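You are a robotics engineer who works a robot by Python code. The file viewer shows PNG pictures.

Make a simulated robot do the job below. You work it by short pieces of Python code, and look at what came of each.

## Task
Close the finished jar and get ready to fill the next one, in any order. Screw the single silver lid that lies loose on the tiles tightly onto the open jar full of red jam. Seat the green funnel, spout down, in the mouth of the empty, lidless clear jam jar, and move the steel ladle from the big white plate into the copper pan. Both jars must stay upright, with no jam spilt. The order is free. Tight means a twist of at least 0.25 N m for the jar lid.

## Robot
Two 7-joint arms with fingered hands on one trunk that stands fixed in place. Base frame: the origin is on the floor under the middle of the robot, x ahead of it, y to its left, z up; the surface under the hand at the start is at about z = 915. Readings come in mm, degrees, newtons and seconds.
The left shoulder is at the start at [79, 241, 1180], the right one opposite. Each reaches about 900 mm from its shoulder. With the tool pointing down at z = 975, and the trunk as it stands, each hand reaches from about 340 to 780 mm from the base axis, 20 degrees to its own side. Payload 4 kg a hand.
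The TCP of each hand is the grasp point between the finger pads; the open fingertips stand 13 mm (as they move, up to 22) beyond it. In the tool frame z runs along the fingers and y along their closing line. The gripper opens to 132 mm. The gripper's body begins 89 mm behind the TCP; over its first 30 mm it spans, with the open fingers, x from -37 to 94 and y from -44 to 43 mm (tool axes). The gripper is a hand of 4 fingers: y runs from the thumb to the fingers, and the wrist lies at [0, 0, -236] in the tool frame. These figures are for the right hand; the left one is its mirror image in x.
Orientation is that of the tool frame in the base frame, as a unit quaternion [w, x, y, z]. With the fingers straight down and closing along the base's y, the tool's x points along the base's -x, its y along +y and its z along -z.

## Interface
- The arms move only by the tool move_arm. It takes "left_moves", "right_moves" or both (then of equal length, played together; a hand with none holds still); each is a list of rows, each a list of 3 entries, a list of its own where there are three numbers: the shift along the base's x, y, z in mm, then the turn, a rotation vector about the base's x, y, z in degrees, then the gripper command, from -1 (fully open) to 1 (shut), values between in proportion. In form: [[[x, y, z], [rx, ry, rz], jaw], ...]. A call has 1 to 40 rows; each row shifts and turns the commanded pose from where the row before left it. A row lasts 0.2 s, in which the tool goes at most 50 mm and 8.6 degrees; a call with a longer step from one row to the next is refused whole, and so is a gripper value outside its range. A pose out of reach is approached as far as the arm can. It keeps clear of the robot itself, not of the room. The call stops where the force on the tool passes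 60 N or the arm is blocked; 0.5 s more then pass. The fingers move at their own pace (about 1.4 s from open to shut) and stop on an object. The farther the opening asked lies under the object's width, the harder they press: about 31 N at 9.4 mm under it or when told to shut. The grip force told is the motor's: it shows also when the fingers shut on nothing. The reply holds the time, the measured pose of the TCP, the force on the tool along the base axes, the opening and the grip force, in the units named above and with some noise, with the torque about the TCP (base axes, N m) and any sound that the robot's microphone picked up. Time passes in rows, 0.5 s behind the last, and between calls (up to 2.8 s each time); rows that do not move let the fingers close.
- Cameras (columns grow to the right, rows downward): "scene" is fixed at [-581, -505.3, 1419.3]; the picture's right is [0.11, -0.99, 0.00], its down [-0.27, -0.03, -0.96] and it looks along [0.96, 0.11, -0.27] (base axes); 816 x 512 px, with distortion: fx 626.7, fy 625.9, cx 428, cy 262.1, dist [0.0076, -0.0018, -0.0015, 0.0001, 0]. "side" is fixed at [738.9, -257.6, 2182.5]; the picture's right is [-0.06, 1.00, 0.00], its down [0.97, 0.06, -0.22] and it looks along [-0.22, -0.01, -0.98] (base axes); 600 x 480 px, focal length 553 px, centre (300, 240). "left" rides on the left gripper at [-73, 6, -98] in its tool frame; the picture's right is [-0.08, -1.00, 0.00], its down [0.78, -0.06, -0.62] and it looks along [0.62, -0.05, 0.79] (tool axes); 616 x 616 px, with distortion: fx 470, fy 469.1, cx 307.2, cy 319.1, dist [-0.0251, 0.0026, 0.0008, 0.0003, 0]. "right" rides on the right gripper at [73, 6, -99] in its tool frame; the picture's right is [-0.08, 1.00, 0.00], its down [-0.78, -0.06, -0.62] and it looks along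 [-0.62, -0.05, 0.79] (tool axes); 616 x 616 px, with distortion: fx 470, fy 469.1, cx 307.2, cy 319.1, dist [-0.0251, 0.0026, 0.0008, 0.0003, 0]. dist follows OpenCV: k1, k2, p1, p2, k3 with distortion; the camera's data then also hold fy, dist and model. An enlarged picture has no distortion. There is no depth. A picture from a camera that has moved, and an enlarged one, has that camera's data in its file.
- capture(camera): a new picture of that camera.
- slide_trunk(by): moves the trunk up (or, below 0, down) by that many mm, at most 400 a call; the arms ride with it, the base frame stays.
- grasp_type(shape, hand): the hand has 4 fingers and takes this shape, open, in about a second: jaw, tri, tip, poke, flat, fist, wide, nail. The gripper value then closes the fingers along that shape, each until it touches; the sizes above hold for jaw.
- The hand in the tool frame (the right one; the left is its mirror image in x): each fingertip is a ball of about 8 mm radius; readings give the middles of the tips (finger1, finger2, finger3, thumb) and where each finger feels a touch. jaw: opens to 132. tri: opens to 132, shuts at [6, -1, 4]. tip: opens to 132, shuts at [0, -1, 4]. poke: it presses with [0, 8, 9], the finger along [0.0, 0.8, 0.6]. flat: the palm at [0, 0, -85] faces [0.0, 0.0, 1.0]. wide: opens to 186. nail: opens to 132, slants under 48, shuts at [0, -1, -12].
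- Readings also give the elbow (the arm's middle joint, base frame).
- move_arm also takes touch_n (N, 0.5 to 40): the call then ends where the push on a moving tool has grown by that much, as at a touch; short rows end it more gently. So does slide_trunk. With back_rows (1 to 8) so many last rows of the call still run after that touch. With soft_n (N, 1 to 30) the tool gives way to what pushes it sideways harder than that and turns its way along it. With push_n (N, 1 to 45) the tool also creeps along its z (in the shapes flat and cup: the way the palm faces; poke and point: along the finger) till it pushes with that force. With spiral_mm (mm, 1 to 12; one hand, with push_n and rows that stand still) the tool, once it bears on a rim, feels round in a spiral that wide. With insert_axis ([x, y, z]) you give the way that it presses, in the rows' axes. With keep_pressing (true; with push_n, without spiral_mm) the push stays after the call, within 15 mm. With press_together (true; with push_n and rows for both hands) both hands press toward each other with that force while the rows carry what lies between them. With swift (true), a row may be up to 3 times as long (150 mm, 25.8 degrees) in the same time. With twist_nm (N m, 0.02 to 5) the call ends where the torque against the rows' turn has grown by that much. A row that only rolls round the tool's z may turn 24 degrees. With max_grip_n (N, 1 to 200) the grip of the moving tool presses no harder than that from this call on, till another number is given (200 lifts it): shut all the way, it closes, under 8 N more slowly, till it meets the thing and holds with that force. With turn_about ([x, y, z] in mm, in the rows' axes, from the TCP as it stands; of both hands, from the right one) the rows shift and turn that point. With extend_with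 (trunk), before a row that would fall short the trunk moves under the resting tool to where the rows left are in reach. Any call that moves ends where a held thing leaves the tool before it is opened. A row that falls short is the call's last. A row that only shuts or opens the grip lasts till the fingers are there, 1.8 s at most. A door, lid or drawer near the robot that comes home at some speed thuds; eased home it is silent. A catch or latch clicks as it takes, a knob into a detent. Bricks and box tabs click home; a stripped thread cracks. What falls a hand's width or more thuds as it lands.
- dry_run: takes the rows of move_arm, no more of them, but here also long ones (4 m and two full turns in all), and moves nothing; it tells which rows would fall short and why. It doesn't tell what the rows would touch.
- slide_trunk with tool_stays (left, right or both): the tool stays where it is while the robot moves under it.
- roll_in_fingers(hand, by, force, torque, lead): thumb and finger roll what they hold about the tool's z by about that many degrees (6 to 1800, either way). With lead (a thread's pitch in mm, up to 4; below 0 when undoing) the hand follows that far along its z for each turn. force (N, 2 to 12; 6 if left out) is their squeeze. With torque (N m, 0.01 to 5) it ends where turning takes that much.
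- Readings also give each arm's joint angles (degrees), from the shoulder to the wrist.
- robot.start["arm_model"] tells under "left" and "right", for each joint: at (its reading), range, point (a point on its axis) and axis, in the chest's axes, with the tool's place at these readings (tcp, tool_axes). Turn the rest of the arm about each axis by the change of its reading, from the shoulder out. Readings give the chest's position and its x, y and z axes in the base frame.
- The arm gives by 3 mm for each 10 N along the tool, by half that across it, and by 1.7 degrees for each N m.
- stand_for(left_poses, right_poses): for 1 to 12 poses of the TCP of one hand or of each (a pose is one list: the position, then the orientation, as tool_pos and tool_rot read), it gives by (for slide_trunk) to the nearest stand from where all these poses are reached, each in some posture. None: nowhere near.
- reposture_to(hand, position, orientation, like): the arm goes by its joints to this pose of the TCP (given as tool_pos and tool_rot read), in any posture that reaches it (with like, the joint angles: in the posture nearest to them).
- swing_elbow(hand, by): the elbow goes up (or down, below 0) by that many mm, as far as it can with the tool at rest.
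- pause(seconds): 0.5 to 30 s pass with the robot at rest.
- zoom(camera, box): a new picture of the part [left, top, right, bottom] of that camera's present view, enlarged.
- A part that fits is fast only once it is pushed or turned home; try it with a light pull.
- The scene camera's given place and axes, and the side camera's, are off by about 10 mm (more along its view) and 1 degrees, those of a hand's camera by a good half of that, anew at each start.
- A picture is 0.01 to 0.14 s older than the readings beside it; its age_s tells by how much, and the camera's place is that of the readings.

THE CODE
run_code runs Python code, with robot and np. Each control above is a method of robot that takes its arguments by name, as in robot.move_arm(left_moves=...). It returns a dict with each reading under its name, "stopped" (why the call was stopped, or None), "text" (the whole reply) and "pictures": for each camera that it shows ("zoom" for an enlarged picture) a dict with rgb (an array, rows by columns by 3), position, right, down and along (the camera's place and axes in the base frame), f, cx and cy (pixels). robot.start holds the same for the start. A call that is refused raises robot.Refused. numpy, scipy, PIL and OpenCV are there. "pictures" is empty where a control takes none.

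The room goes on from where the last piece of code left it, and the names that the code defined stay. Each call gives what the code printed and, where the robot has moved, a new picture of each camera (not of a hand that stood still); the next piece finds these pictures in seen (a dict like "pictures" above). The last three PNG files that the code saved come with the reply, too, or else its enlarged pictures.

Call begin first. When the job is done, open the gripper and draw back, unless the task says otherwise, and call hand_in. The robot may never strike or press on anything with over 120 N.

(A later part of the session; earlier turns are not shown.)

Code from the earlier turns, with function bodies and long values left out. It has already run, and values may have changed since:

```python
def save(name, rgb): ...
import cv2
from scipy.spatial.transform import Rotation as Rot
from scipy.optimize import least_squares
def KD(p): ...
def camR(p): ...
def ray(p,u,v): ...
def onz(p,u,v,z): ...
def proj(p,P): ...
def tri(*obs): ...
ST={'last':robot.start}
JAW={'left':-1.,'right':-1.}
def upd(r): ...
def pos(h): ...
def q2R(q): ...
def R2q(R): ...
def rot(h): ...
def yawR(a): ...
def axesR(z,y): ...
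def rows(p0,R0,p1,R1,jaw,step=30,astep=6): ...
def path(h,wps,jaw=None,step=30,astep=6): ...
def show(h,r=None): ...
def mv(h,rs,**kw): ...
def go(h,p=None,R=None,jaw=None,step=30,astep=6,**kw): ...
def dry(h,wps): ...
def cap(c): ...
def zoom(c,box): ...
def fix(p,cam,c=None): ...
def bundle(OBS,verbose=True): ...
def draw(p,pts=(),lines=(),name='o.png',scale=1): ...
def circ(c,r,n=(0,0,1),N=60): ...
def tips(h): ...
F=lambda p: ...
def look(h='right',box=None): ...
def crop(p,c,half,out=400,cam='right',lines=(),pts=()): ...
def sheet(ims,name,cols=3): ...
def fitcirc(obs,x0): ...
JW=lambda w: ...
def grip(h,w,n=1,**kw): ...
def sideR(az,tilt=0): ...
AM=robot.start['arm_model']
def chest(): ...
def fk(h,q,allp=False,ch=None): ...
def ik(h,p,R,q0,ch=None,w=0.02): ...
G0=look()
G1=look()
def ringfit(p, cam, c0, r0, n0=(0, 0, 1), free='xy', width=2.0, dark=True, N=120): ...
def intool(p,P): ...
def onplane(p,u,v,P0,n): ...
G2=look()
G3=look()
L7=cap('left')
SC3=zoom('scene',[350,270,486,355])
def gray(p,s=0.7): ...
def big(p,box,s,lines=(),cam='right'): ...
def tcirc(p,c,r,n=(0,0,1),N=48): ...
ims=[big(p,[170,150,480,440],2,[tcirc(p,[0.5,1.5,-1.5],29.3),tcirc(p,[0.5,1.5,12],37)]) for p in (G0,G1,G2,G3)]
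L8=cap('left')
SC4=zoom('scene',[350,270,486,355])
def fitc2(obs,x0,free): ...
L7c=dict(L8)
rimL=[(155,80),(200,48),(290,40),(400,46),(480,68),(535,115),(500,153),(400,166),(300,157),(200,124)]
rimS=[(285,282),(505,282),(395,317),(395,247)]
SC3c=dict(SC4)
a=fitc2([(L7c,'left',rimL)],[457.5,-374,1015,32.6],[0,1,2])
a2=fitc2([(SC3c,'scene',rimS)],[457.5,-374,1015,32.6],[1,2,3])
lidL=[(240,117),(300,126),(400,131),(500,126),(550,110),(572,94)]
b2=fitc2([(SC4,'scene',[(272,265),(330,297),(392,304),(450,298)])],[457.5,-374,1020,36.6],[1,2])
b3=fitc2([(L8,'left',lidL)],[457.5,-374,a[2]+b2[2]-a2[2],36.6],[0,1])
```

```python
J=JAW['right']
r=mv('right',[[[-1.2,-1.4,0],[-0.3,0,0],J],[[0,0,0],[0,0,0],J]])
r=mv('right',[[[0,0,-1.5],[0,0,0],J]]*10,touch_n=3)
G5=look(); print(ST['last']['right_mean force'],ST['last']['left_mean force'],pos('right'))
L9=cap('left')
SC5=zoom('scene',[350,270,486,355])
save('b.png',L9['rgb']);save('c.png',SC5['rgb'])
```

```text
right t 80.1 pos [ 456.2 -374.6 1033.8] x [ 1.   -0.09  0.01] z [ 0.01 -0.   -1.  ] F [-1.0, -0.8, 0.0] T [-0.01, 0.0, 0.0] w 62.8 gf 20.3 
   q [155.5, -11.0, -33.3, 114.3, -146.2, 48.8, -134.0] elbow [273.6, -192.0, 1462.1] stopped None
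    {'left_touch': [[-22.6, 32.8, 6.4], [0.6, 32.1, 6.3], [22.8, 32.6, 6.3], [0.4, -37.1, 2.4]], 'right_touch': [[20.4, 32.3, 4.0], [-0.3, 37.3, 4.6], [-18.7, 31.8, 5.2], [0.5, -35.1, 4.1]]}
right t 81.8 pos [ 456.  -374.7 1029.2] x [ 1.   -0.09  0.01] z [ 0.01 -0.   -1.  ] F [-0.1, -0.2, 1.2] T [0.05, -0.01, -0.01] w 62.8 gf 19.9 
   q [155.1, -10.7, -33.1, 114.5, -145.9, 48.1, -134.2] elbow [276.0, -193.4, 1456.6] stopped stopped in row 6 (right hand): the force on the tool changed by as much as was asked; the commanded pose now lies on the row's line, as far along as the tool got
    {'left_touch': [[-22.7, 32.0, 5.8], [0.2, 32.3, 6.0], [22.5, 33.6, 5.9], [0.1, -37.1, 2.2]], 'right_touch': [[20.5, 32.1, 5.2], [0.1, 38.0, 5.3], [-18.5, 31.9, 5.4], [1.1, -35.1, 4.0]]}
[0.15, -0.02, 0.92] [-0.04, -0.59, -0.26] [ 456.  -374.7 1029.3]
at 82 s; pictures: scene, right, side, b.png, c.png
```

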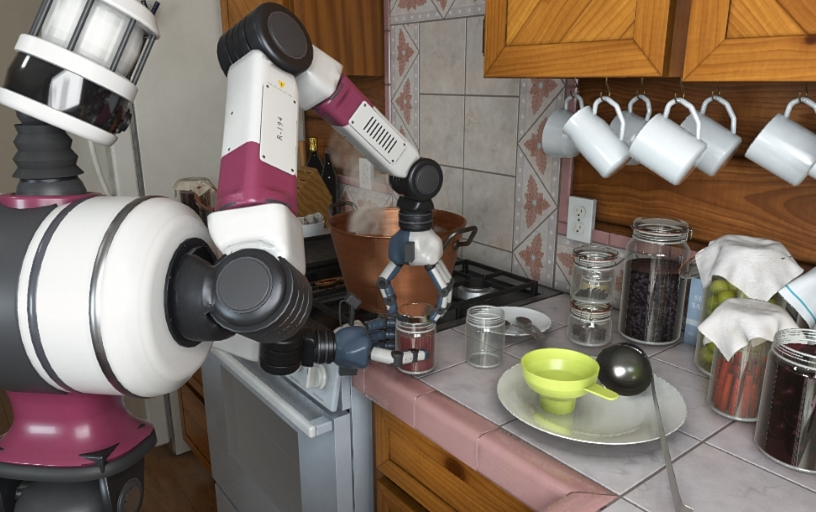

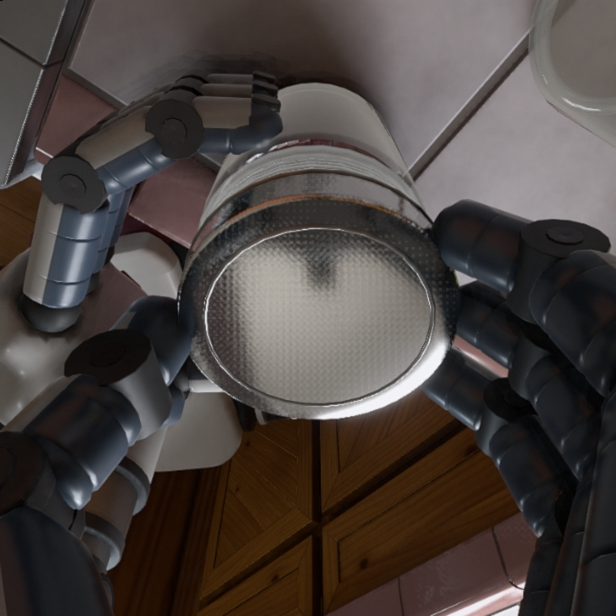

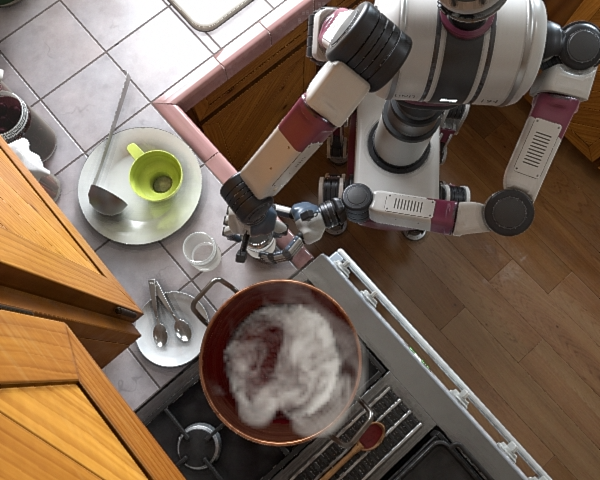

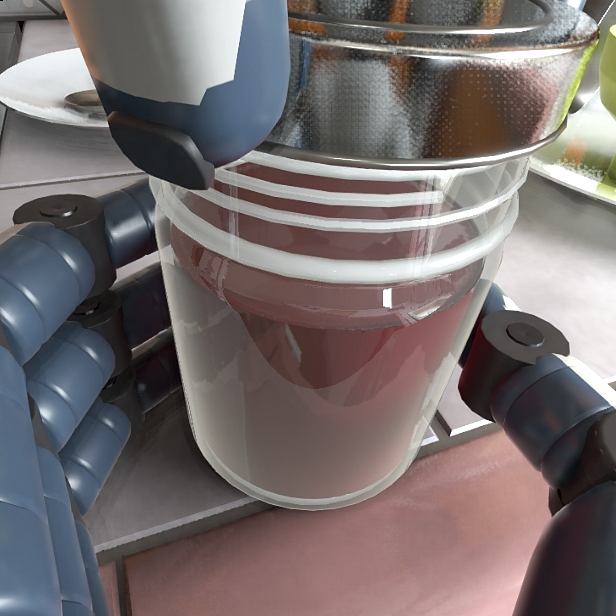

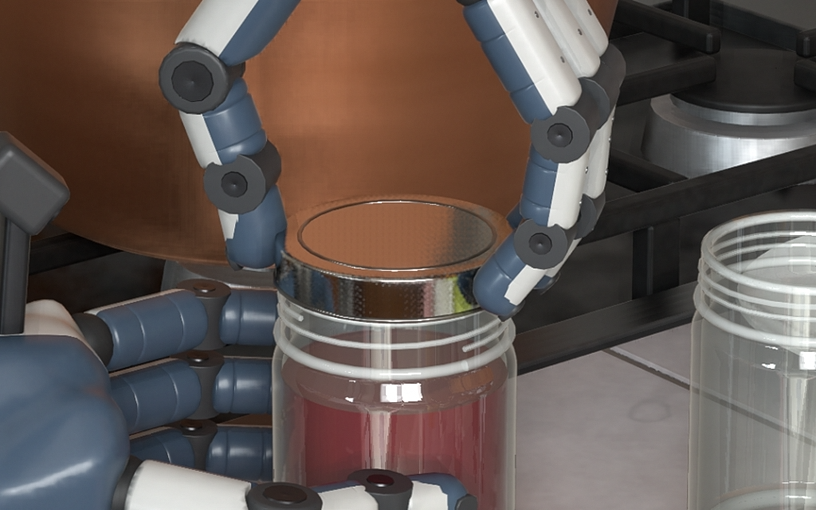

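```python
lidL=[(260,153),(300,160),(400,166),(500,158),(540,143),(562,122)]
b=fitc2([(L9,'left',lidL)],[457.5,-374,1018,36.6],[0,1,2])
L7d=dict(L9); L7d['rgb']=L7['rgb']
a=fitc2([(L7d,'left',rimL)],[457.5,-374,1015,32.6],[0,1,2])
b3=fitc2([(L9,'left',lidL)],[457.5,-374,1018,36.6],[0,1])
b2=fitc2([(SC5,'scene',[(277,280),(330,313),(395,320),(450,315)])],[457.5,-374,1020,36.6],[1,2])
sheet([big(L9,[100,0,616,300],2,[circ(b3[:3],b3[3]),circ([a[0],a[1],b3[2]],b3[3])],'left')],'a.png',1)
z=zoom('right',[170,100,480,410])
z=zoom('side',[215,190,315,270])
```

```text
[ 458.07 -366.49 1019.11   36.6 ] rms 0.09
[ 457.19 -371.42 1015.3    32.6 ] rms 0.45
[ 457.96 -369.05 1018.     36.6 ] rms 0.19
[ 457.5  -374.95 1019.36   36.6 ] rms 0.16
at 82 s; pictures: a.png
```

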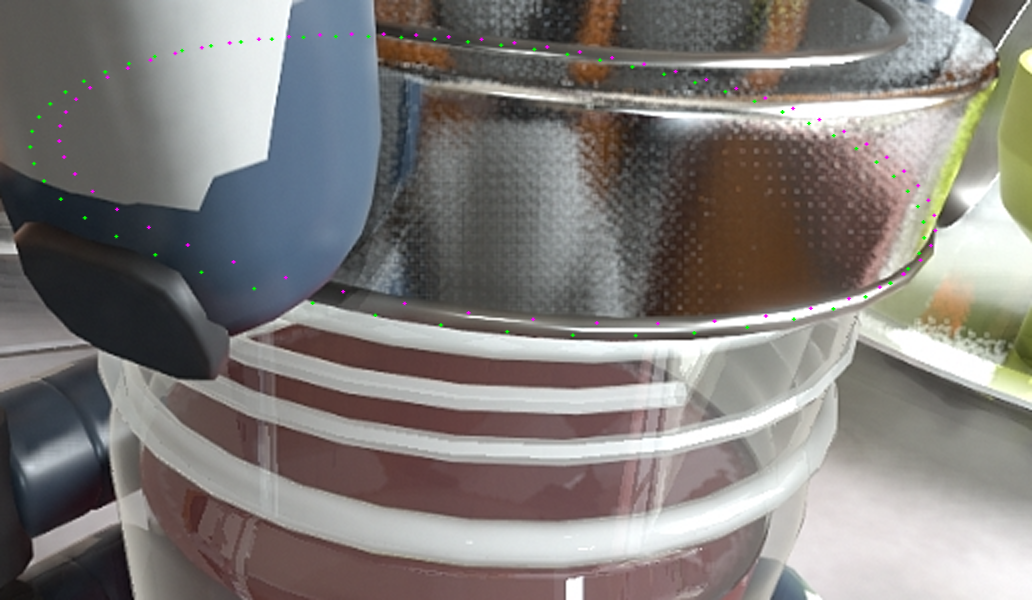

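```python
r=mv('right',[[[0,0,0],[0,0,0],J]]*5,push_n=8,spiral_mm=2.5)
print(r['text'])
L10=cap('left')
SC6=zoom('scene',[350,270,486,355])
save('b.png',L10['rgb']);save('c.png',SC6['rgb'])
```

```text
right t 85.5 pos [ 456.5 -373.8 1020.4] x [ 1.   -0.09 -0.01] z [-0.01 -0.   -1.  ] F [-1.3, 0.0, 1.6] T [0.07, -0.04, 0.0] w 62.9 gf 20.3 
   q [153.9, -10.5, -32.8, 114.2, -145.8, 47.8, -134.1] elbow [281.8, -193.6, 1450.7] stopped stopped in row 5 (right hand): it sank and bears again, or is held from two sides; the commanded pose is now the measured one
    {'left_touch': [[-23.0, 31.8, 5.7], [0.1, 31.9, 5.9], [22.4, 32.6, 5.3], [0.5, -39.0, 1.6]], 'right_touch': [[20.1, 31.4, 3.8], [-1.3, 36.8, 4.7], [-19.7, 31.8, 5.1], [1.0, -36.3, 3.7]], 'the right tool went since the first touch': [0.5, 0.5, -7.3]}
t: 85.5
left_tool_pos: [459.9, -372.1, 959.4]
left_tool_rot: [0.56, 0.407, 0.622, -0.366]
left_contact_force: [0.4, -0.1, 0.5]
left_mean force: [0.29, -0.26, 0.21]
left_torque: [0.01, 0.0, 0.01]
left_grip_width: 62.8
left_finger_force: 25.9
left_shape: jaw
left_fingertips: [[-22.6, 37.3, 5.5], [0.6, 36.6, 5.6], [23.2, 38.0, 5.4], [1.0, -44.7, 3.1]]
left_touch: [[-23.0, 31.8, 5.7], [0.1, 31.9, 5.9], [22.4, 32.6, 5.3], [0.5, -39.0, 1.6]]
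left_joint angles: [76.3, -10.1, 75.6, 85.0, -26.3, 33.3, 12.4]
left_elbow: [391.2, 152.9, 1058.0]
right_tool_pos: [456.5, -373.8, 1020.4]
right_tool_rot: [0.001, 0.999, -0.043, -0.004]
right_contact_force: [-1.3, 0.0, 1.6]
right_mean force: [-0.46, 0.49, 4.02]
right_torque: [0.07, -0.04, 0.0]
right_grip_width: 62.9
right_finger_force: 20.3
right_shape: jaw
right_fingertips: [[23.0, 36.2, 3.9], [0.0, 42.0, 5.0], [-23.9, 36.4, 5.0], [0.2, -41.7, 3.5]]
right_touch: [[20.1, 31.4, 3.8], [-1.3, 36.8, 4.7], [-19.7, 31.8, 5.1], [1.0, -36.3, 3.7]]
right_joint angles: [153.9, -10.5, -32.8, 114.2, -145.8, 47.8, -134.1]
right_elbow: [281.8, -193.6, 1450.7]
right joints allow a turn about the tool's z of: [30.0, -50.0]
the right tool went since the first touch: [0.5, 0.5, -7.3]
trunk travel left (down, up): [-193.0, 158.0]
chest position: [58.7, -0.4, 1181.0]
chest axes: [[0.9938, 0.0, -0.1111], [0.0, 1.0, 0.0], [0.1111, 0.0, 0.9938]]
stopped in row 5 (right hand): it sank and bears again, or is held from two sides; the commanded pose is now the measured one
at 86 s; pictures: scene, right, side, b.png, c.png
```

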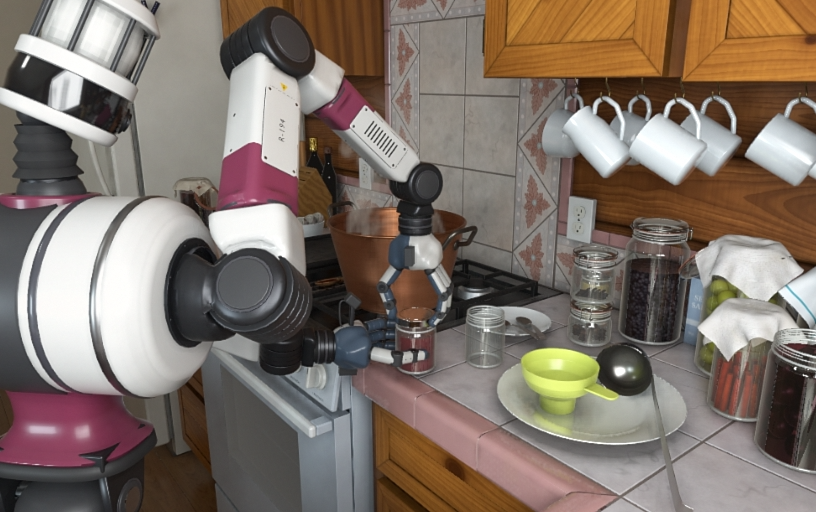

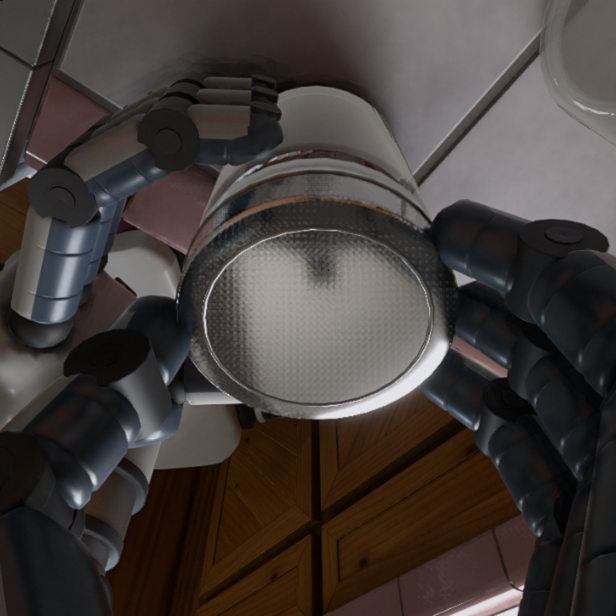

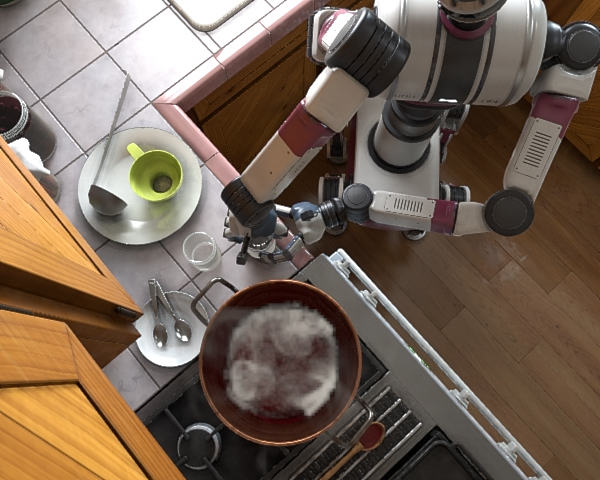

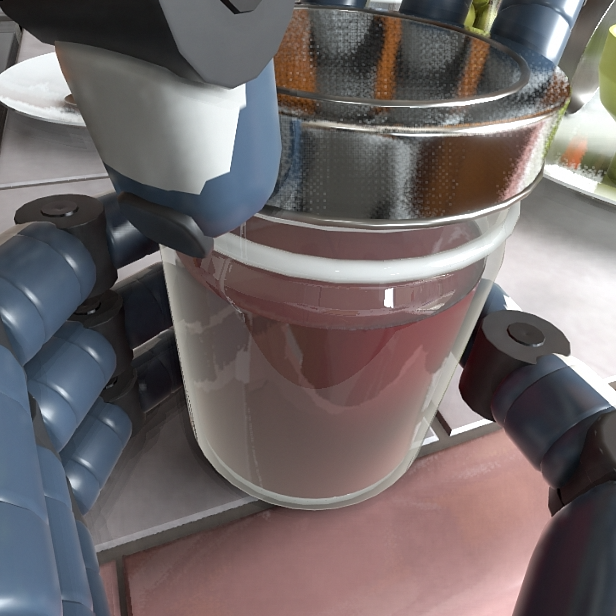

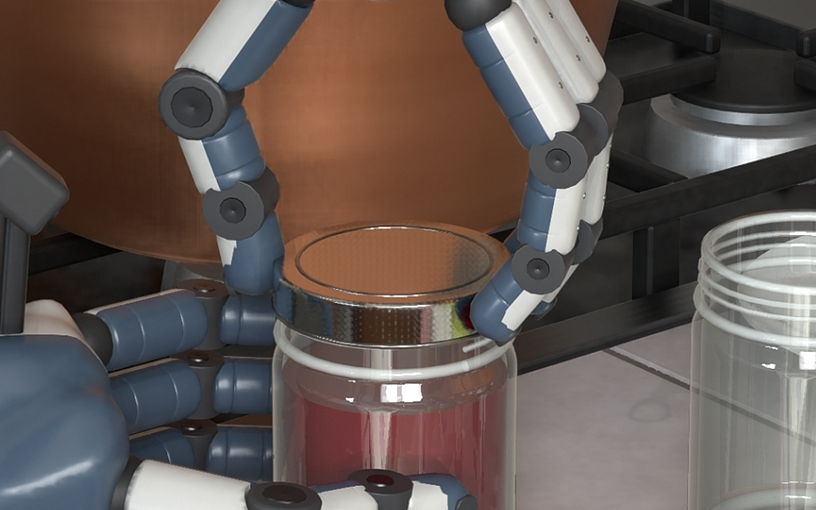

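```python
def yaw(h='right'):
    x=rot(h).as_matrix()[:,0]; return np.degrees(np.arctan2(-x[1],-x[0]))
def turn(deg,per=6,**kw):
    n=int(round(abs(deg)/per))
    r=upd(robot.move_arm(right_moves=[[[0,0,0],[0,0,-deg/n],JAW['right']]]*n,**kw))
    print('yaw',round(yaw(),1),'pos',pos('right'),'zax',rot('right').as_matrix()[:,2],'F',r['right_contact_force'],'T',r['right_torque'],'| L F',r['left_contact_force'],'T',r['left_torque'],'q7',r['right_joint angles'][6],r['stopped'],[l for l in r['text'].split('\n') if 'sound' in l or 'hear' in l])
    return r
r=turn(42,push_n=5,twist_nm=0.4)
if not r['stopped']: r=turn(48,push_n=5,twist_nm=0.4)
L11=cap('left');SC7=zoom('scene',[350,270,486,355])
save('b.png',L11['rgb']);save('c.png',SC7['rgb'])
```

```text
yaw 133.0 pos [ 458.3 -372.9 1019.7] zax [-0.01  0.01 -1.  ] F [-2.0, 2.9, 4.2] T [0.02, -0.07, 0.07] | L F [0.0, -0.9, -0.7] T [0.02, 0.01, -0.01] q7 -101.6 None []
yaw 120.2 pos [ 458.2 -372.9 1019.8] zax [-0.    0.01 -1.  ] F [0.1, 0.5, 0.4] T [0.02, -0.05, 0.02] | L F [-0.6, -1.0, -0.1] T [0.04, 0.0, -0.01] q7 -91.2 stopped in row 4 (right hand): the arm was blocked (upper arm on the robot's body); the commanded pose is now the measured one []
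at 89 s; hardest press of base, trunk or arm so far: 35 N; pictures: scene, right, side, b.png, c.png
```

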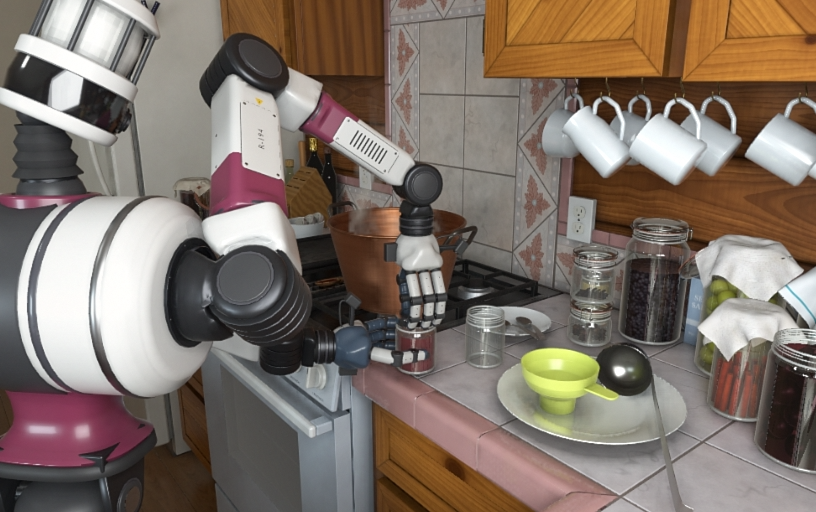

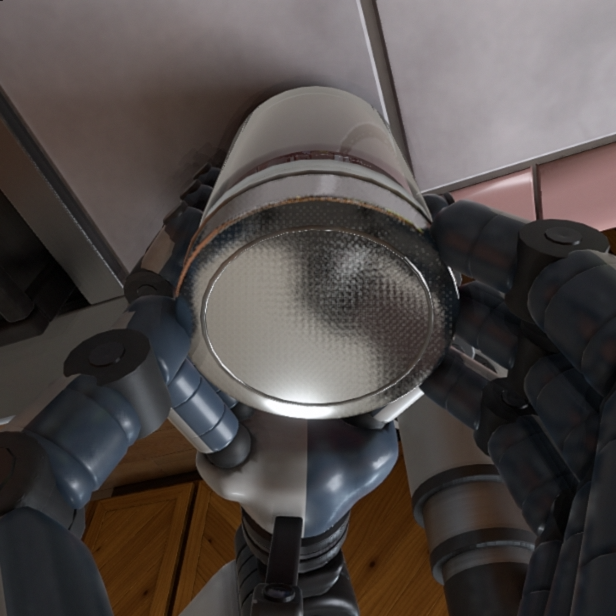

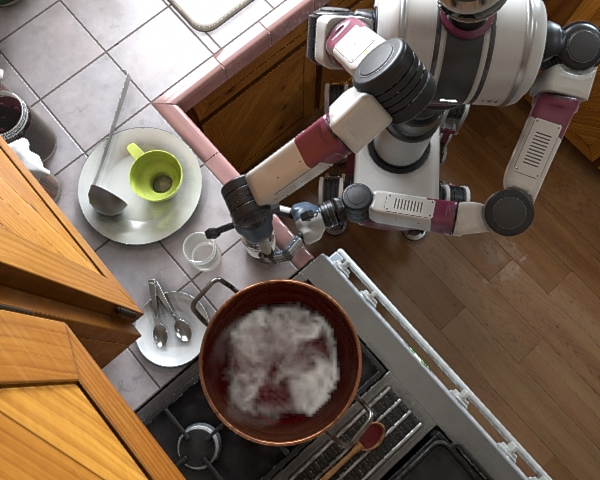

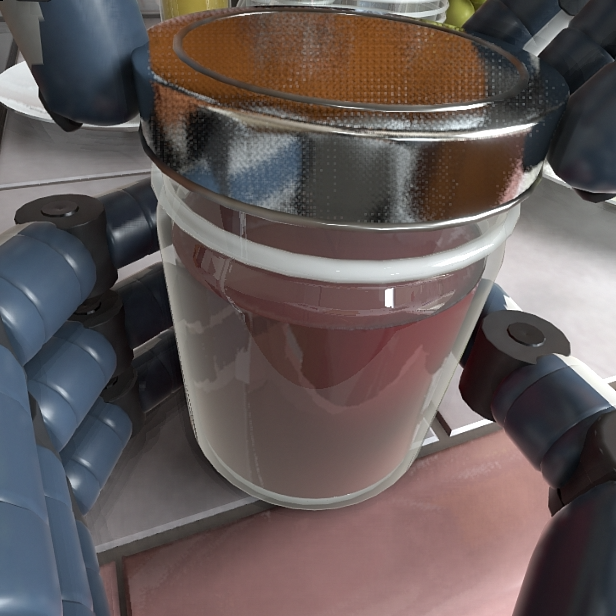

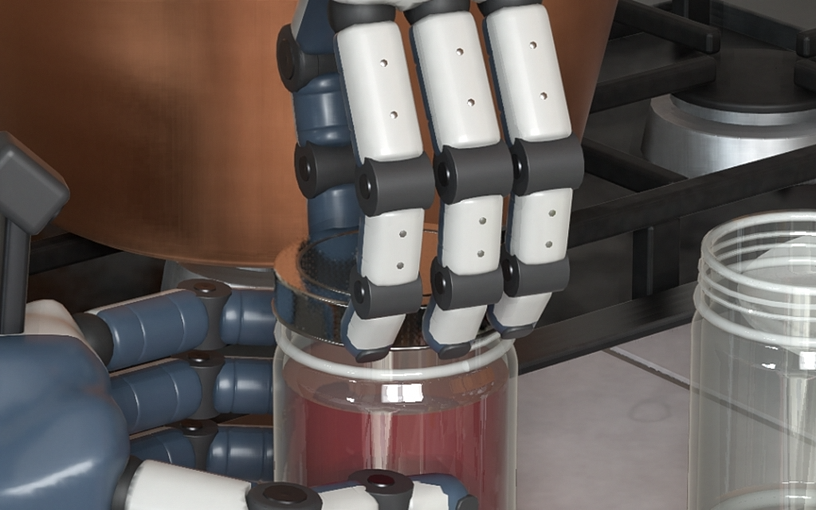

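```python
print(r['text'])
q=np.array(r['right_joint angles'])
p,R,P=fk('right',q,True); sh,el,wr=P[1],P[3],P[5]
ax=(wr-sh)/np.linalg.norm(wr-sh)
def ik_el(h,p,R,q0,elbow):
    lo,hi=np.array(AM[h]['range']).T
    def res(q):
        pp,RR,P=fk(h,q,True); return np.r_[pp-p,np.degrees((Rot.from_matrix(RR)*R.inv()).as_rotvec())*3,0.05*(P[3]-elbow)]
    s=least_squares(res,np.clip(q0,lo+.5,hi-.5),bounds=(lo,hi)); return s.x,np.linalg.norm(s.fun[:6])
qq=q
for a in range(-10,91,10):
    e=sh+Rot.from_rotvec(ax*np.radians(a)).apply(el-sh)
    qq,err=ik_el('right',pos('right'),rot('right'),qq,e); print(a,e,qq,round(err,1))
```

```text
t: 88.7
left_tool_pos: [459.9, -372.3, 959.4]
left_tool_rot: [0.56, 0.408, 0.621, -0.367]
left_contact_force: [-0.6, -1.0, -0.1]
left_torque: [0.04, 0.0, -0.01]
left_grip_width: 62.8
left_finger_force: 25.9
left_shape: jaw
left_fingertips: [[-22.6, 37.3, 5.5], [0.6, 36.6, 5.6], [23.2, 38.0, 5.4], [1.0, -44.7, 3.1]]
left_touch: [[-23.5, 31.4, 6.0], [0.1, 31.5, 6.3], [22.8, 31.4, 6.3], [0.4, -38.4, 1.8]]
left_joint angles: [76.3, -10.1, 75.6, 85.0, -26.4, 33.3, 12.4]
left_elbow: [390.2, 151.6, 1055.9]
right_tool_pos: [458.2, -372.9, 1019.8]
right_tool_rot: [-0.002, 0.867, -0.499, -0.004]
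right_contact_force: [0.1, 0.5, 0.4]
right_torque: [0.02, -0.05, 0.02]
right_grip_width: 62.9
right_finger_force: 19.4
right_shape: jaw
right_fingertips: [[23.0, 36.2, 3.9], [0.0, 42.0, 5.0], [-23.9, 36.4, 5.0], [0.2, -41.7, 3.5]]
right_touch: [[20.5, 31.6, 3.4], [0.2, 37.9, 4.3], [-20.0, 32.0, 5.5], [1.5, -36.6, 4.3]]
right_joint angles: [146.6, -19.0, -42.9, 114.1, -131.3, 55.9, -91.2]
right_elbow: [306.1, -150.7, 1417.2]
right joints allow a turn about the tool's z of: [0.0, -100.0]
the right upper arm leant on something, up to 37 N
trunk travel left (down, up): [-193.0, 158.0]
chest position: [58.7, -0.3, 1181.1]
chest axes: [[0.9938, 0.0, -0.111], [0.0, 1.0, -0.0001], [0.111, 0.0001, 0.9938]]
hardest press of base, trunk or arm so far: 35 N
stops so far: 1
stopped in row 4 (right hand): the arm was blocked (upper arm on the robot's body); the commanded pose is now the measured one
-10 [ 324.08 -120.65 1388.31] [ 142.55  -23.    -48.21  114.04 -125.68   60.52  -95.28] 0.1
0 [ 307.66 -149.34 1419.22] [ 146.78  -19.13  -42.65  114.06 -131.38   55.86  -90.93] 0.0
10 [ 290.67 -183.08 1444.11] [ 152.08  -12.82  -35.27  114.06 -141.16   49.84  -83.05] 0.0
20 [ 273.6  -220.87 1462.22] [ 156.42   -5.95  -28.65  114.06 -152.87   45.09  -73.15] 0.0
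30 [ 256.97 -261.54 1473.01] [ 159.38    0.08  -23.61  114.06 -164.     42.44  -63.49] 0.0
40 [ 241.31 -303.88 1476.15] [ 159.41    0.17  -23.6   114.08 -164.     42.41  -63.52] 0.3
50 [ 227.07 -346.58 1471.54] [ 159.44    0.25  -23.6   114.09 -164.     42.39  -63.56] 0.5
60 [ 214.69 -388.35 1459.32] [ 159.47    0.33  -23.6   114.09 -164.     42.38  -63.6 ] 0.8
70 [ 204.56 -427.92 1439.87] [ 159.48    0.41  -23.6   114.09 -164.     42.37  -63.63] 1.0
80 [ 196.97 -464.09 1413.77] [ 159.49    0.47  -23.6   114.08 -164.     42.37  -63.65] 1.1
90 [ 192.15 -495.77 1381.82] [ 159.49    0.53  -23.6   114.07 -164.     42.38  -63.68] 1.3
at 89 s; hardest press of base, trunk or arm so far: 35 N; pictures: none, as the robot has not moved
```

```python
r=upd(robot.swing_elbow(hand='right',by=52))
print(r['text'])
```

```text
t: 89.7
left_tool_pos: [459.9, -372.4, 959.4]
left_tool_rot: [0.559, 0.408, 0.621, -0.366]
left_contact_force: [0.2, 0.6, -0.6]
left_torque: [-0.02, -0.03, 0.05]
left_grip_width: 62.8
left_finger_force: 25.2
left_shape: jaw
left_fingertips: [[-22.6, 37.3, 5.5], [0.6, 36.6, 5.6], [23.2, 38.0, 5.4], [1.0, -44.7, 3.1]]
left_touch: [[-23.5, 32.4, 6.1], [-0.1, 32.3, 6.6], [22.7, 32.5, 5.7], [0.1, -37.4, 2.9]]
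left_joint angles: [76.4, -10.1, 75.6, 85.1, -26.2, 33.4, 12.3]
left_elbow: [389.4, 153.0, 1060.9]
right_tool_pos: [458.2, -372.9, 1019.9]
right_tool_rot: [-0.002, 0.867, -0.499, -0.004]
right_contact_force: [-1.0, 1.2, 1.3]
right_torque: [0.03, -0.04, 0.02]
right_grip_width: 62.8
right_finger_force: 20.1
right_shape: jaw
right_fingertips: [[23.0, 36.2, 3.9], [0.0, 42.0, 5.0], [-23.9, 36.4, 5.0], [0.2, -41.7, 3.5]]
right_touch: [[20.2, 29.8, 4.4], [-0.2, 36.6, 5.0], [-19.8, 31.2, 4.3], [1.3, -36.0, 4.0]]
right_joint angles: [158.2, -2.8, -26.2, 114.1, -158.6, 43.6, -68.4]
right_elbow: [265.1, -238.1, 1468.0]
the right upper arm leant on something, up to 34 N
trunk travel left (down, up): [-193.0, 158.0]
chest position: [58.9, 0.0, 1180.7]
chest axes: [[0.9937, 0.0002, -0.112], [-0.0001, 1.0, 0.0004], [0.112, -0.0004, 0.9937]]
hardest press of base, trunk or arm so far: 35 N
stops so far: 1
at 90 s; hardest press of base, trunk or arm so far: 35 N; pictures: scene, side
```

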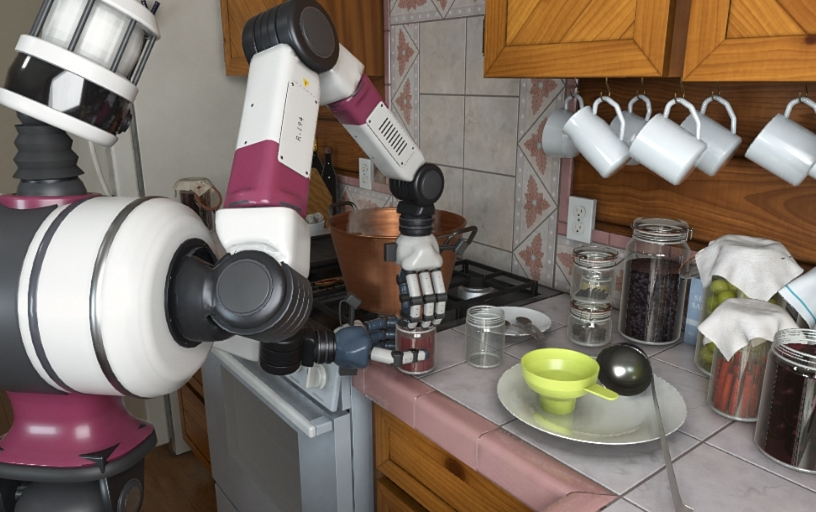

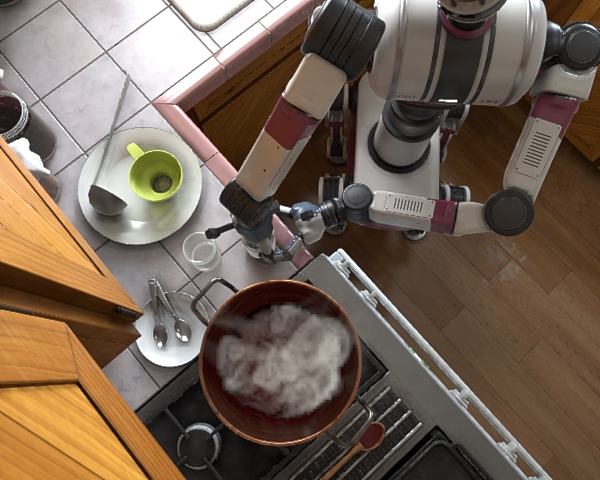

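```python
def info(r): return [l for l in r['text'].split('\n') if any(w in l for w in ('sound','hear','leant','allow','click','crack'))]
r=upd(robot.pause(seconds=0.5)); print(info(r))
def reset_elbow():
    r=ST['last']; dz=1468-r['right_elbow'][2]
    if r['right_joint angles'][1]<-5.5 and dz>4:
        r=upd(robot.swing_elbow(hand='right',by=float(dz))); print('  swing',round(dz),r['right_joint angles'],r['right_elbow'],info(r),r['stopped'])
for i in range(2):
    r=turn(30,push_n=4,twist_nm=0.4); print('  ',r['right_joint angles'],r['right_elbow'],info(r))
    if r['stopped']: break
    reset_elbow()
L11=cap('left');save('b.png',L11['rgb'])
```

```text
[]
yaw 89.7 pos [ 458.7 -372.9 1019.2] zax [ 0.    0.01 -1.  ] F [-0.1, -0.1, 4.8] T [-0.02, -0.03, 0.05] | L F [-0.3, -0.7, 0.5] T [0.0, -0.03, -0.03] q7 -48.0 None []
   [154.7, -9.1, -31.8, 114.3, -146.9, 46.6, -48.0] [280.4, -203.2, 1457.6] ["right joints allow a turn about the tool's z of: [40.0, -130.0]"]
  swing 10 [156.9, -5.1, -28.2, 114.3, -153.9, 44.2, -42.0] [269.9, -226.9, 1465.2] [] None
yaw 59.9 pos [ 458.2 -374.  1018.9] zax [ 0.01  0.   -1.  ] F [1.1, -0.2, 3.0] T [0.0, 0.02, 0.07] | L F [-1.2, -0.2, 0.5] T [-0.02, -0.01, -0.04] q7 -21.7 None []
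   [153.5, -11.0, -33.7, 114.7, -143.1, 47.6, -21.7] [283.8, -193.2, 1450.2] ["right joints allow a turn about the tool's z of: [30.0, -160.0]"]
  swing 18 [156.5, -5.9, -28.8, 114.6, -152.1, 44.1, -14.0] [270.9, -220.2, 1461.7] [] None
at 95 s; hardest press of base, trunk or arm so far: 35 N; pictures: scene, right, side, b.png
```

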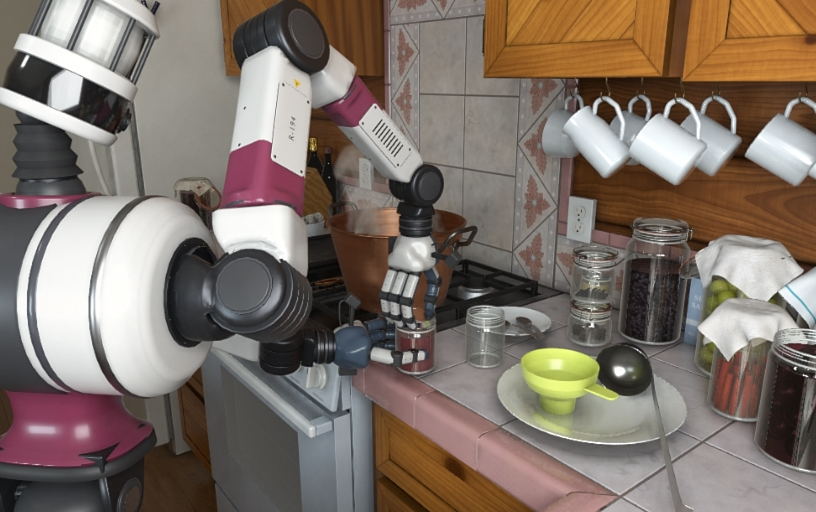

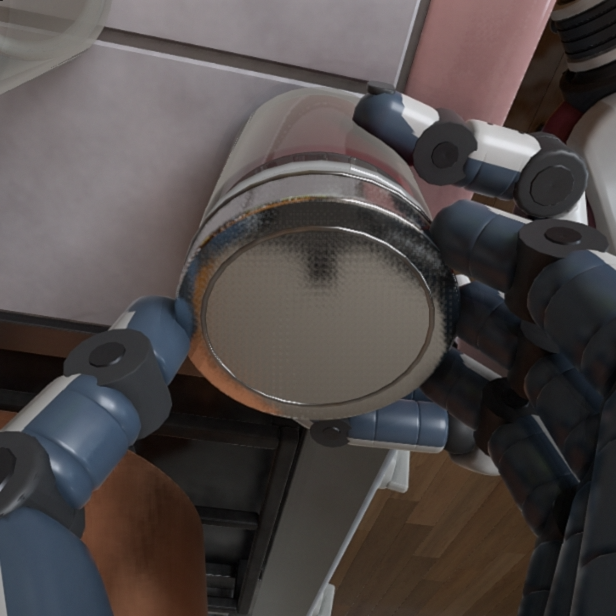

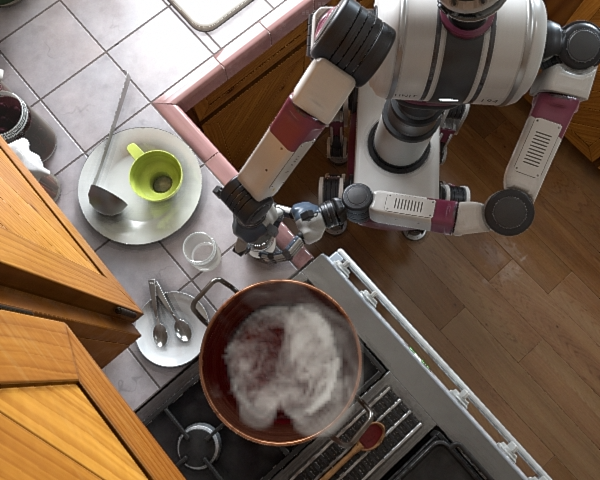

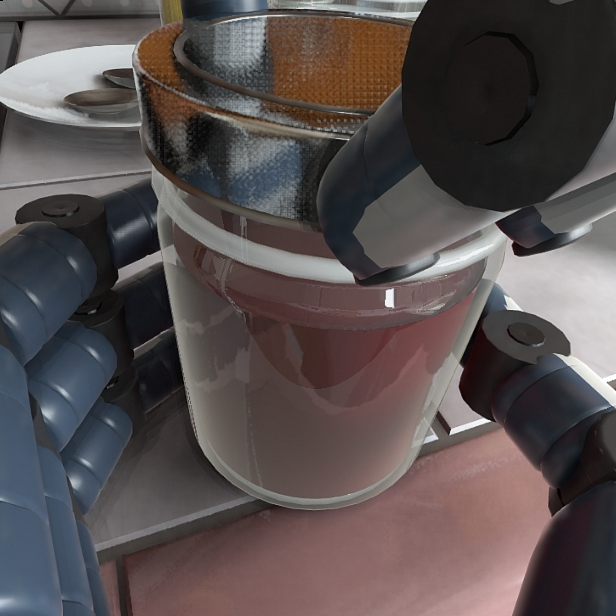

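```python
def reset_elbow():
    for k in range(2):
        r=ST['last']; dz=1473-r['right_elbow'][2]
        if r['right_joint angles'][1]<-4.5 and dz>4:
            r=upd(robot.swing_elbow(hand='right',by=float(dz))); print('  swing',round(dz),r['right_joint angles'],r['right_elbow'],info(r),r['stopped'])
reset_elbow()
for i in range(4):
    r=turn(30,per=5,push_n=4,twist_nm=0.35); print('  ',r['right_joint angles'],r['right_elbow'],info(r))
    if r['stopped']: break
    reset_elbow()
L11=cap('left');save('b.png',L11['rgb'])
```

```text
swing 11 [159.4, -0.3, -24.2, 114.6, -162.7, 41.6, -4.9] [259.8, -251.7, 1473.2] [] None
yaw 30.1 pos [ 458.4 -374.3 1018.5] zax [ 0.01  0.   -1.  ] F [1.1, -0.2, 3.4] T [0.02, 0.03, 0.06] | L F [-0.8, -1.0, 0.8] T [0.0, -0.03, -0.03] q7 14.4 None []
   [156.0, -7.0, -29.8, 114.7, -150.3, 44.5, 14.4] [272.9, -214.8, 1459.0] ["right joints allow a turn about the tool's z of: [50.0, -190.0]"]
  swing 14 [158.8, -1.6, -25.1, 114.7, -160.4, 41.8, 23.2] [259.7, -243.8, 1472.7] [] None
yaw 0.2 pos [ 458.9 -374.8 1018.1] zax [ 0.01  0.   -1.  ] F [0.7, -3.7, 5.1] T [-0.03, 0.02, 0.06] | L F [-0.2, 3.0, 0.8] T [-0.01, -0.02, -0.09] q7 42.3 None []
   [155.4, -8.2, -30.8, 115.0, -147.9, 44.7, 42.3] [275.5, -206.5, 1459.3] ["right joints allow a turn about the tool's z of: [50.0, -220.0]"]
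  swing 14 [158.4, -3.0, -26.3, 115.0, -157.6, 41.9, 50.8] [266.6, -237.2, 1471.0] [] None
yaw -29.8 pos [ 458.5 -375.1 1017.7] zax [ 0.01 -0.01 -1.  ] F [-0.2, -2.7, 5.1] T [-0.01, 0.0, 0.08] | L F [-0.5, 1.5, 0.2] T [0.02, -0.02, -0.11] q7 70.4 None []
   [154.4, -10.0, -32.2, 115.0, -145.7, 45.9, 70.4] [283.4, -197.2, 1453.6] ["right joints allow a turn about the tool's z of: [40.0, -250.0]"]
  swing 19 [158.3, -2.8, -25.9, 115.0, -158.7, 41.8, 81.8] [267.1, -238.3, 1470.3] [] None
yaw -59.8 pos [ 457.  -374.6 1017.2] zax [ 0.01 -0.01 -1.  ] F [-0.1, -2.3, 4.4] T [-0.03, 0.03, 0.07] | L F [0.0, 2.8, 0.6] T [0.0, -0.02, -0.07] q7 101.0 None []
   [154.4, -9.8, -31.9, 115.0, -146.2, 45.6, 101.0] [280.5, -197.5, 1454.8] ["right joints allow a turn about the tool's z of: [40.0, -280.0]"]
  swing 18 [158.1, -3.0, -25.8, 114.9, -158.8, 41.7, 112.0] [264.2, -234.4, 1470.5] [] None
at 105 s; hardest press of base, trunk or arm so far: 35 N; pictures: scene, right, side, b.png
```

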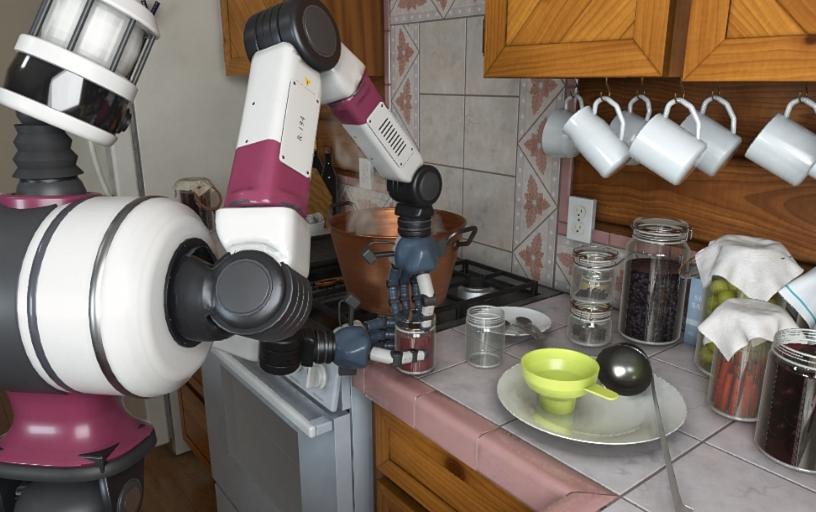

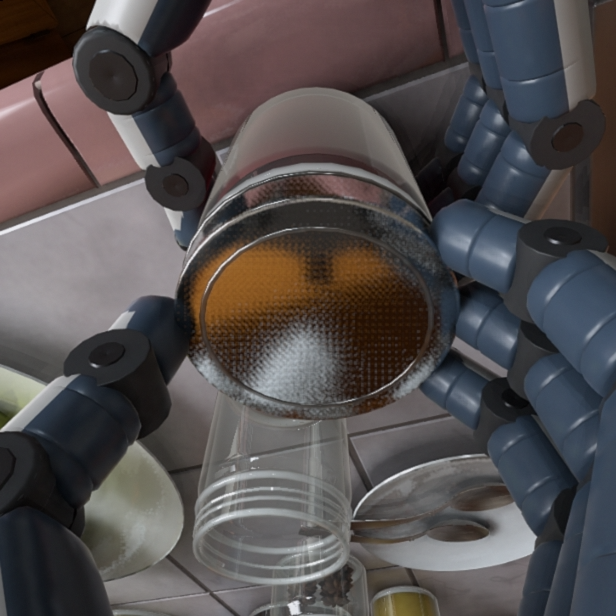

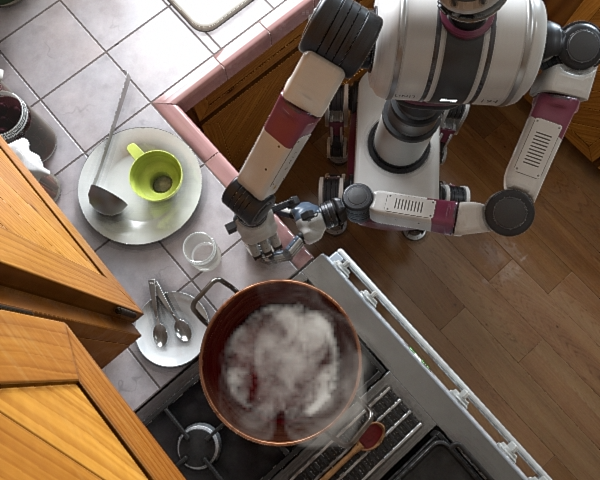

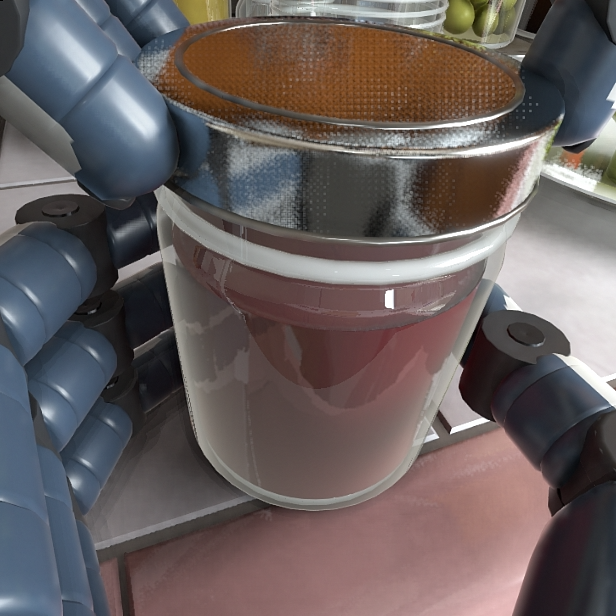

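```python
for i in range(2):
    r=turn(30,per=3,push_n=4,twist_nm=0.35); print('  ',r['right_joint angles'],r['right_elbow'],info(r))
    if r['stopped'] or r['right_torque'][2]>0.25: break
    if i==0: reset_elbow()
L11=cap('left');save('b.png',L11['rgb'])
```

```text
yaw -89.2 pos [ 456.9 -374.5 1016.8] zax [-0.   -0.01 -1.  ] F [-2.3, -1.5, 6.4] T [-0.01, -0.01, 0.37] | L F [2.0, 1.7, -0.2] T [0.0, -0.01, -0.37] q7 130.7 None []
   [153.9, -10.1, -32.0, 114.6, -146.4, 46.1, 130.7] [283.1, -198.7, 1453.1] ["right joints allow a turn about the tool's z of: [30.0, -310.0]"]
at 108 s; hardest press of base, trunk or arm so far: 35 N; pictures: scene, right, side, b.png
```

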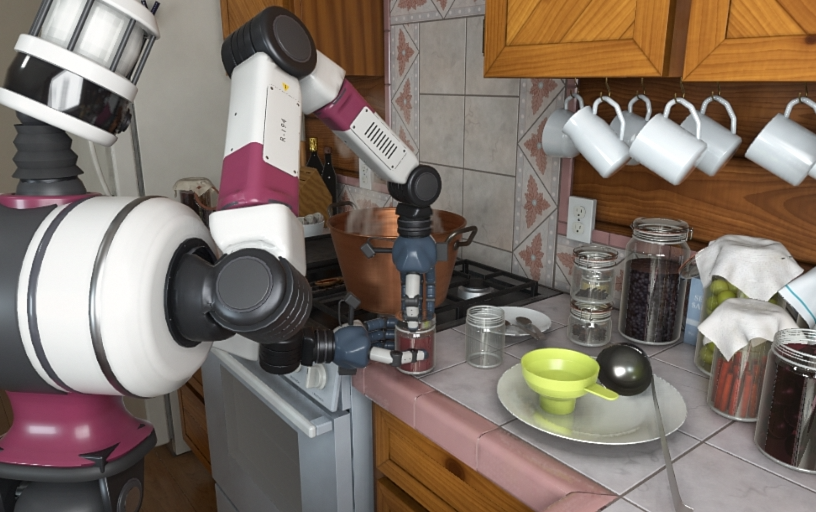

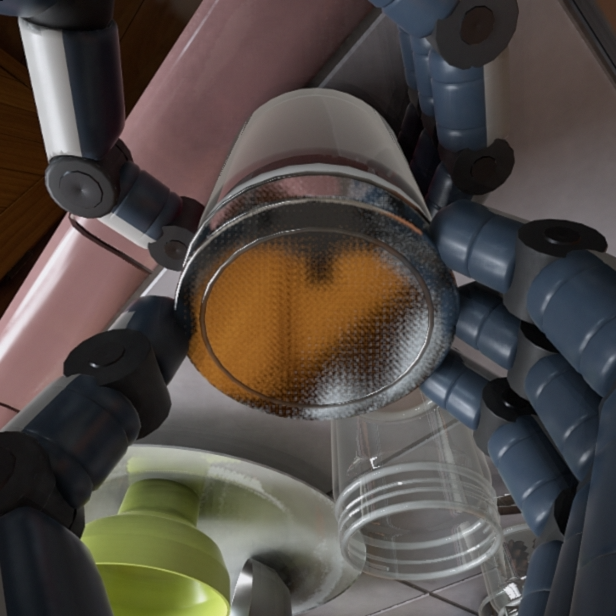

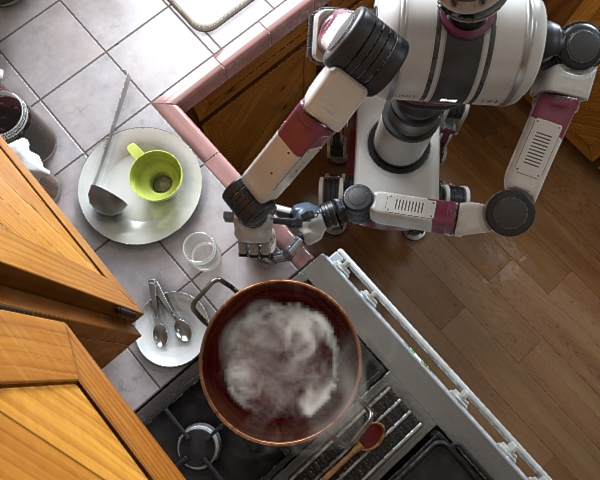

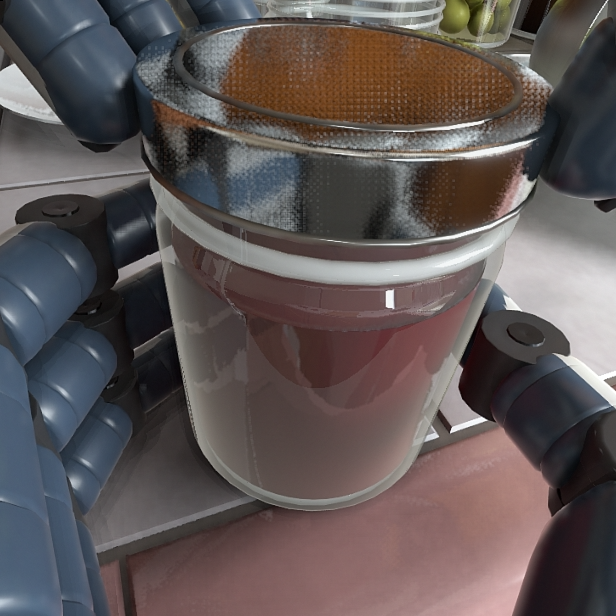

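```python
r=upd(robot.pause(seconds=1)); print(r['right_torque'],r['left_torque'])
for i in range(5):
    r=turn(1.5,per=0.75)
    if r['stopped'] or min(r['right_torque'][2],-r['left_torque'][2])>0.48: break
r=upd(robot.pause(seconds=1)); print(r['right_torque'],r['left_torque'],r['right_touch'],info(r))
```

```text
[0.01, -0.02, 0.38] [-0.03, -0.01, -0.39]
yaw -90.6 pos [ 456.8 -374.5 1016.9] zax [-0.   -0.01 -1.  ] F [-1.6, -2.7, 3.8] T [0.01, -0.02, 0.45] | L F [1.9, 1.5, 0.3] T [-0.01, 0.0, -0.41] q7 131.8 None []
yaw -91.9 pos [ 456.9 -374.6 1016.9] zax [-0.   -0.01 -1.  ] F [-2.0, -1.3, 2.9] T [0.03, -0.01, 0.49] | L F [3.0, 3.0, 0.6] T [-0.02, -0.03, -0.42] q7 132.7 None []
yaw -93.6 pos [ 457.  -374.1 1017. ] zax [-0.   -0.01 -1.  ] F [-2.5, -4.2, 3.3] T [0.02, -0.01, 0.49] | L F [1.5, 2.4, 0.2] T [-0.05, 0.03, -0.49] q7 133.7 None []
[0.01, -0.05, 0.47] [-0.01, -0.01, -0.45] [[20.0, 31.4, 3.6], [-1.3, 36.4, 4.9], [-19.0, 31.9, 5.1], [1.4, -35.9, 4.5]] []
at 111 s; hardest press of base, trunk or arm so far: 35 N; pictures: scene, right, side
```

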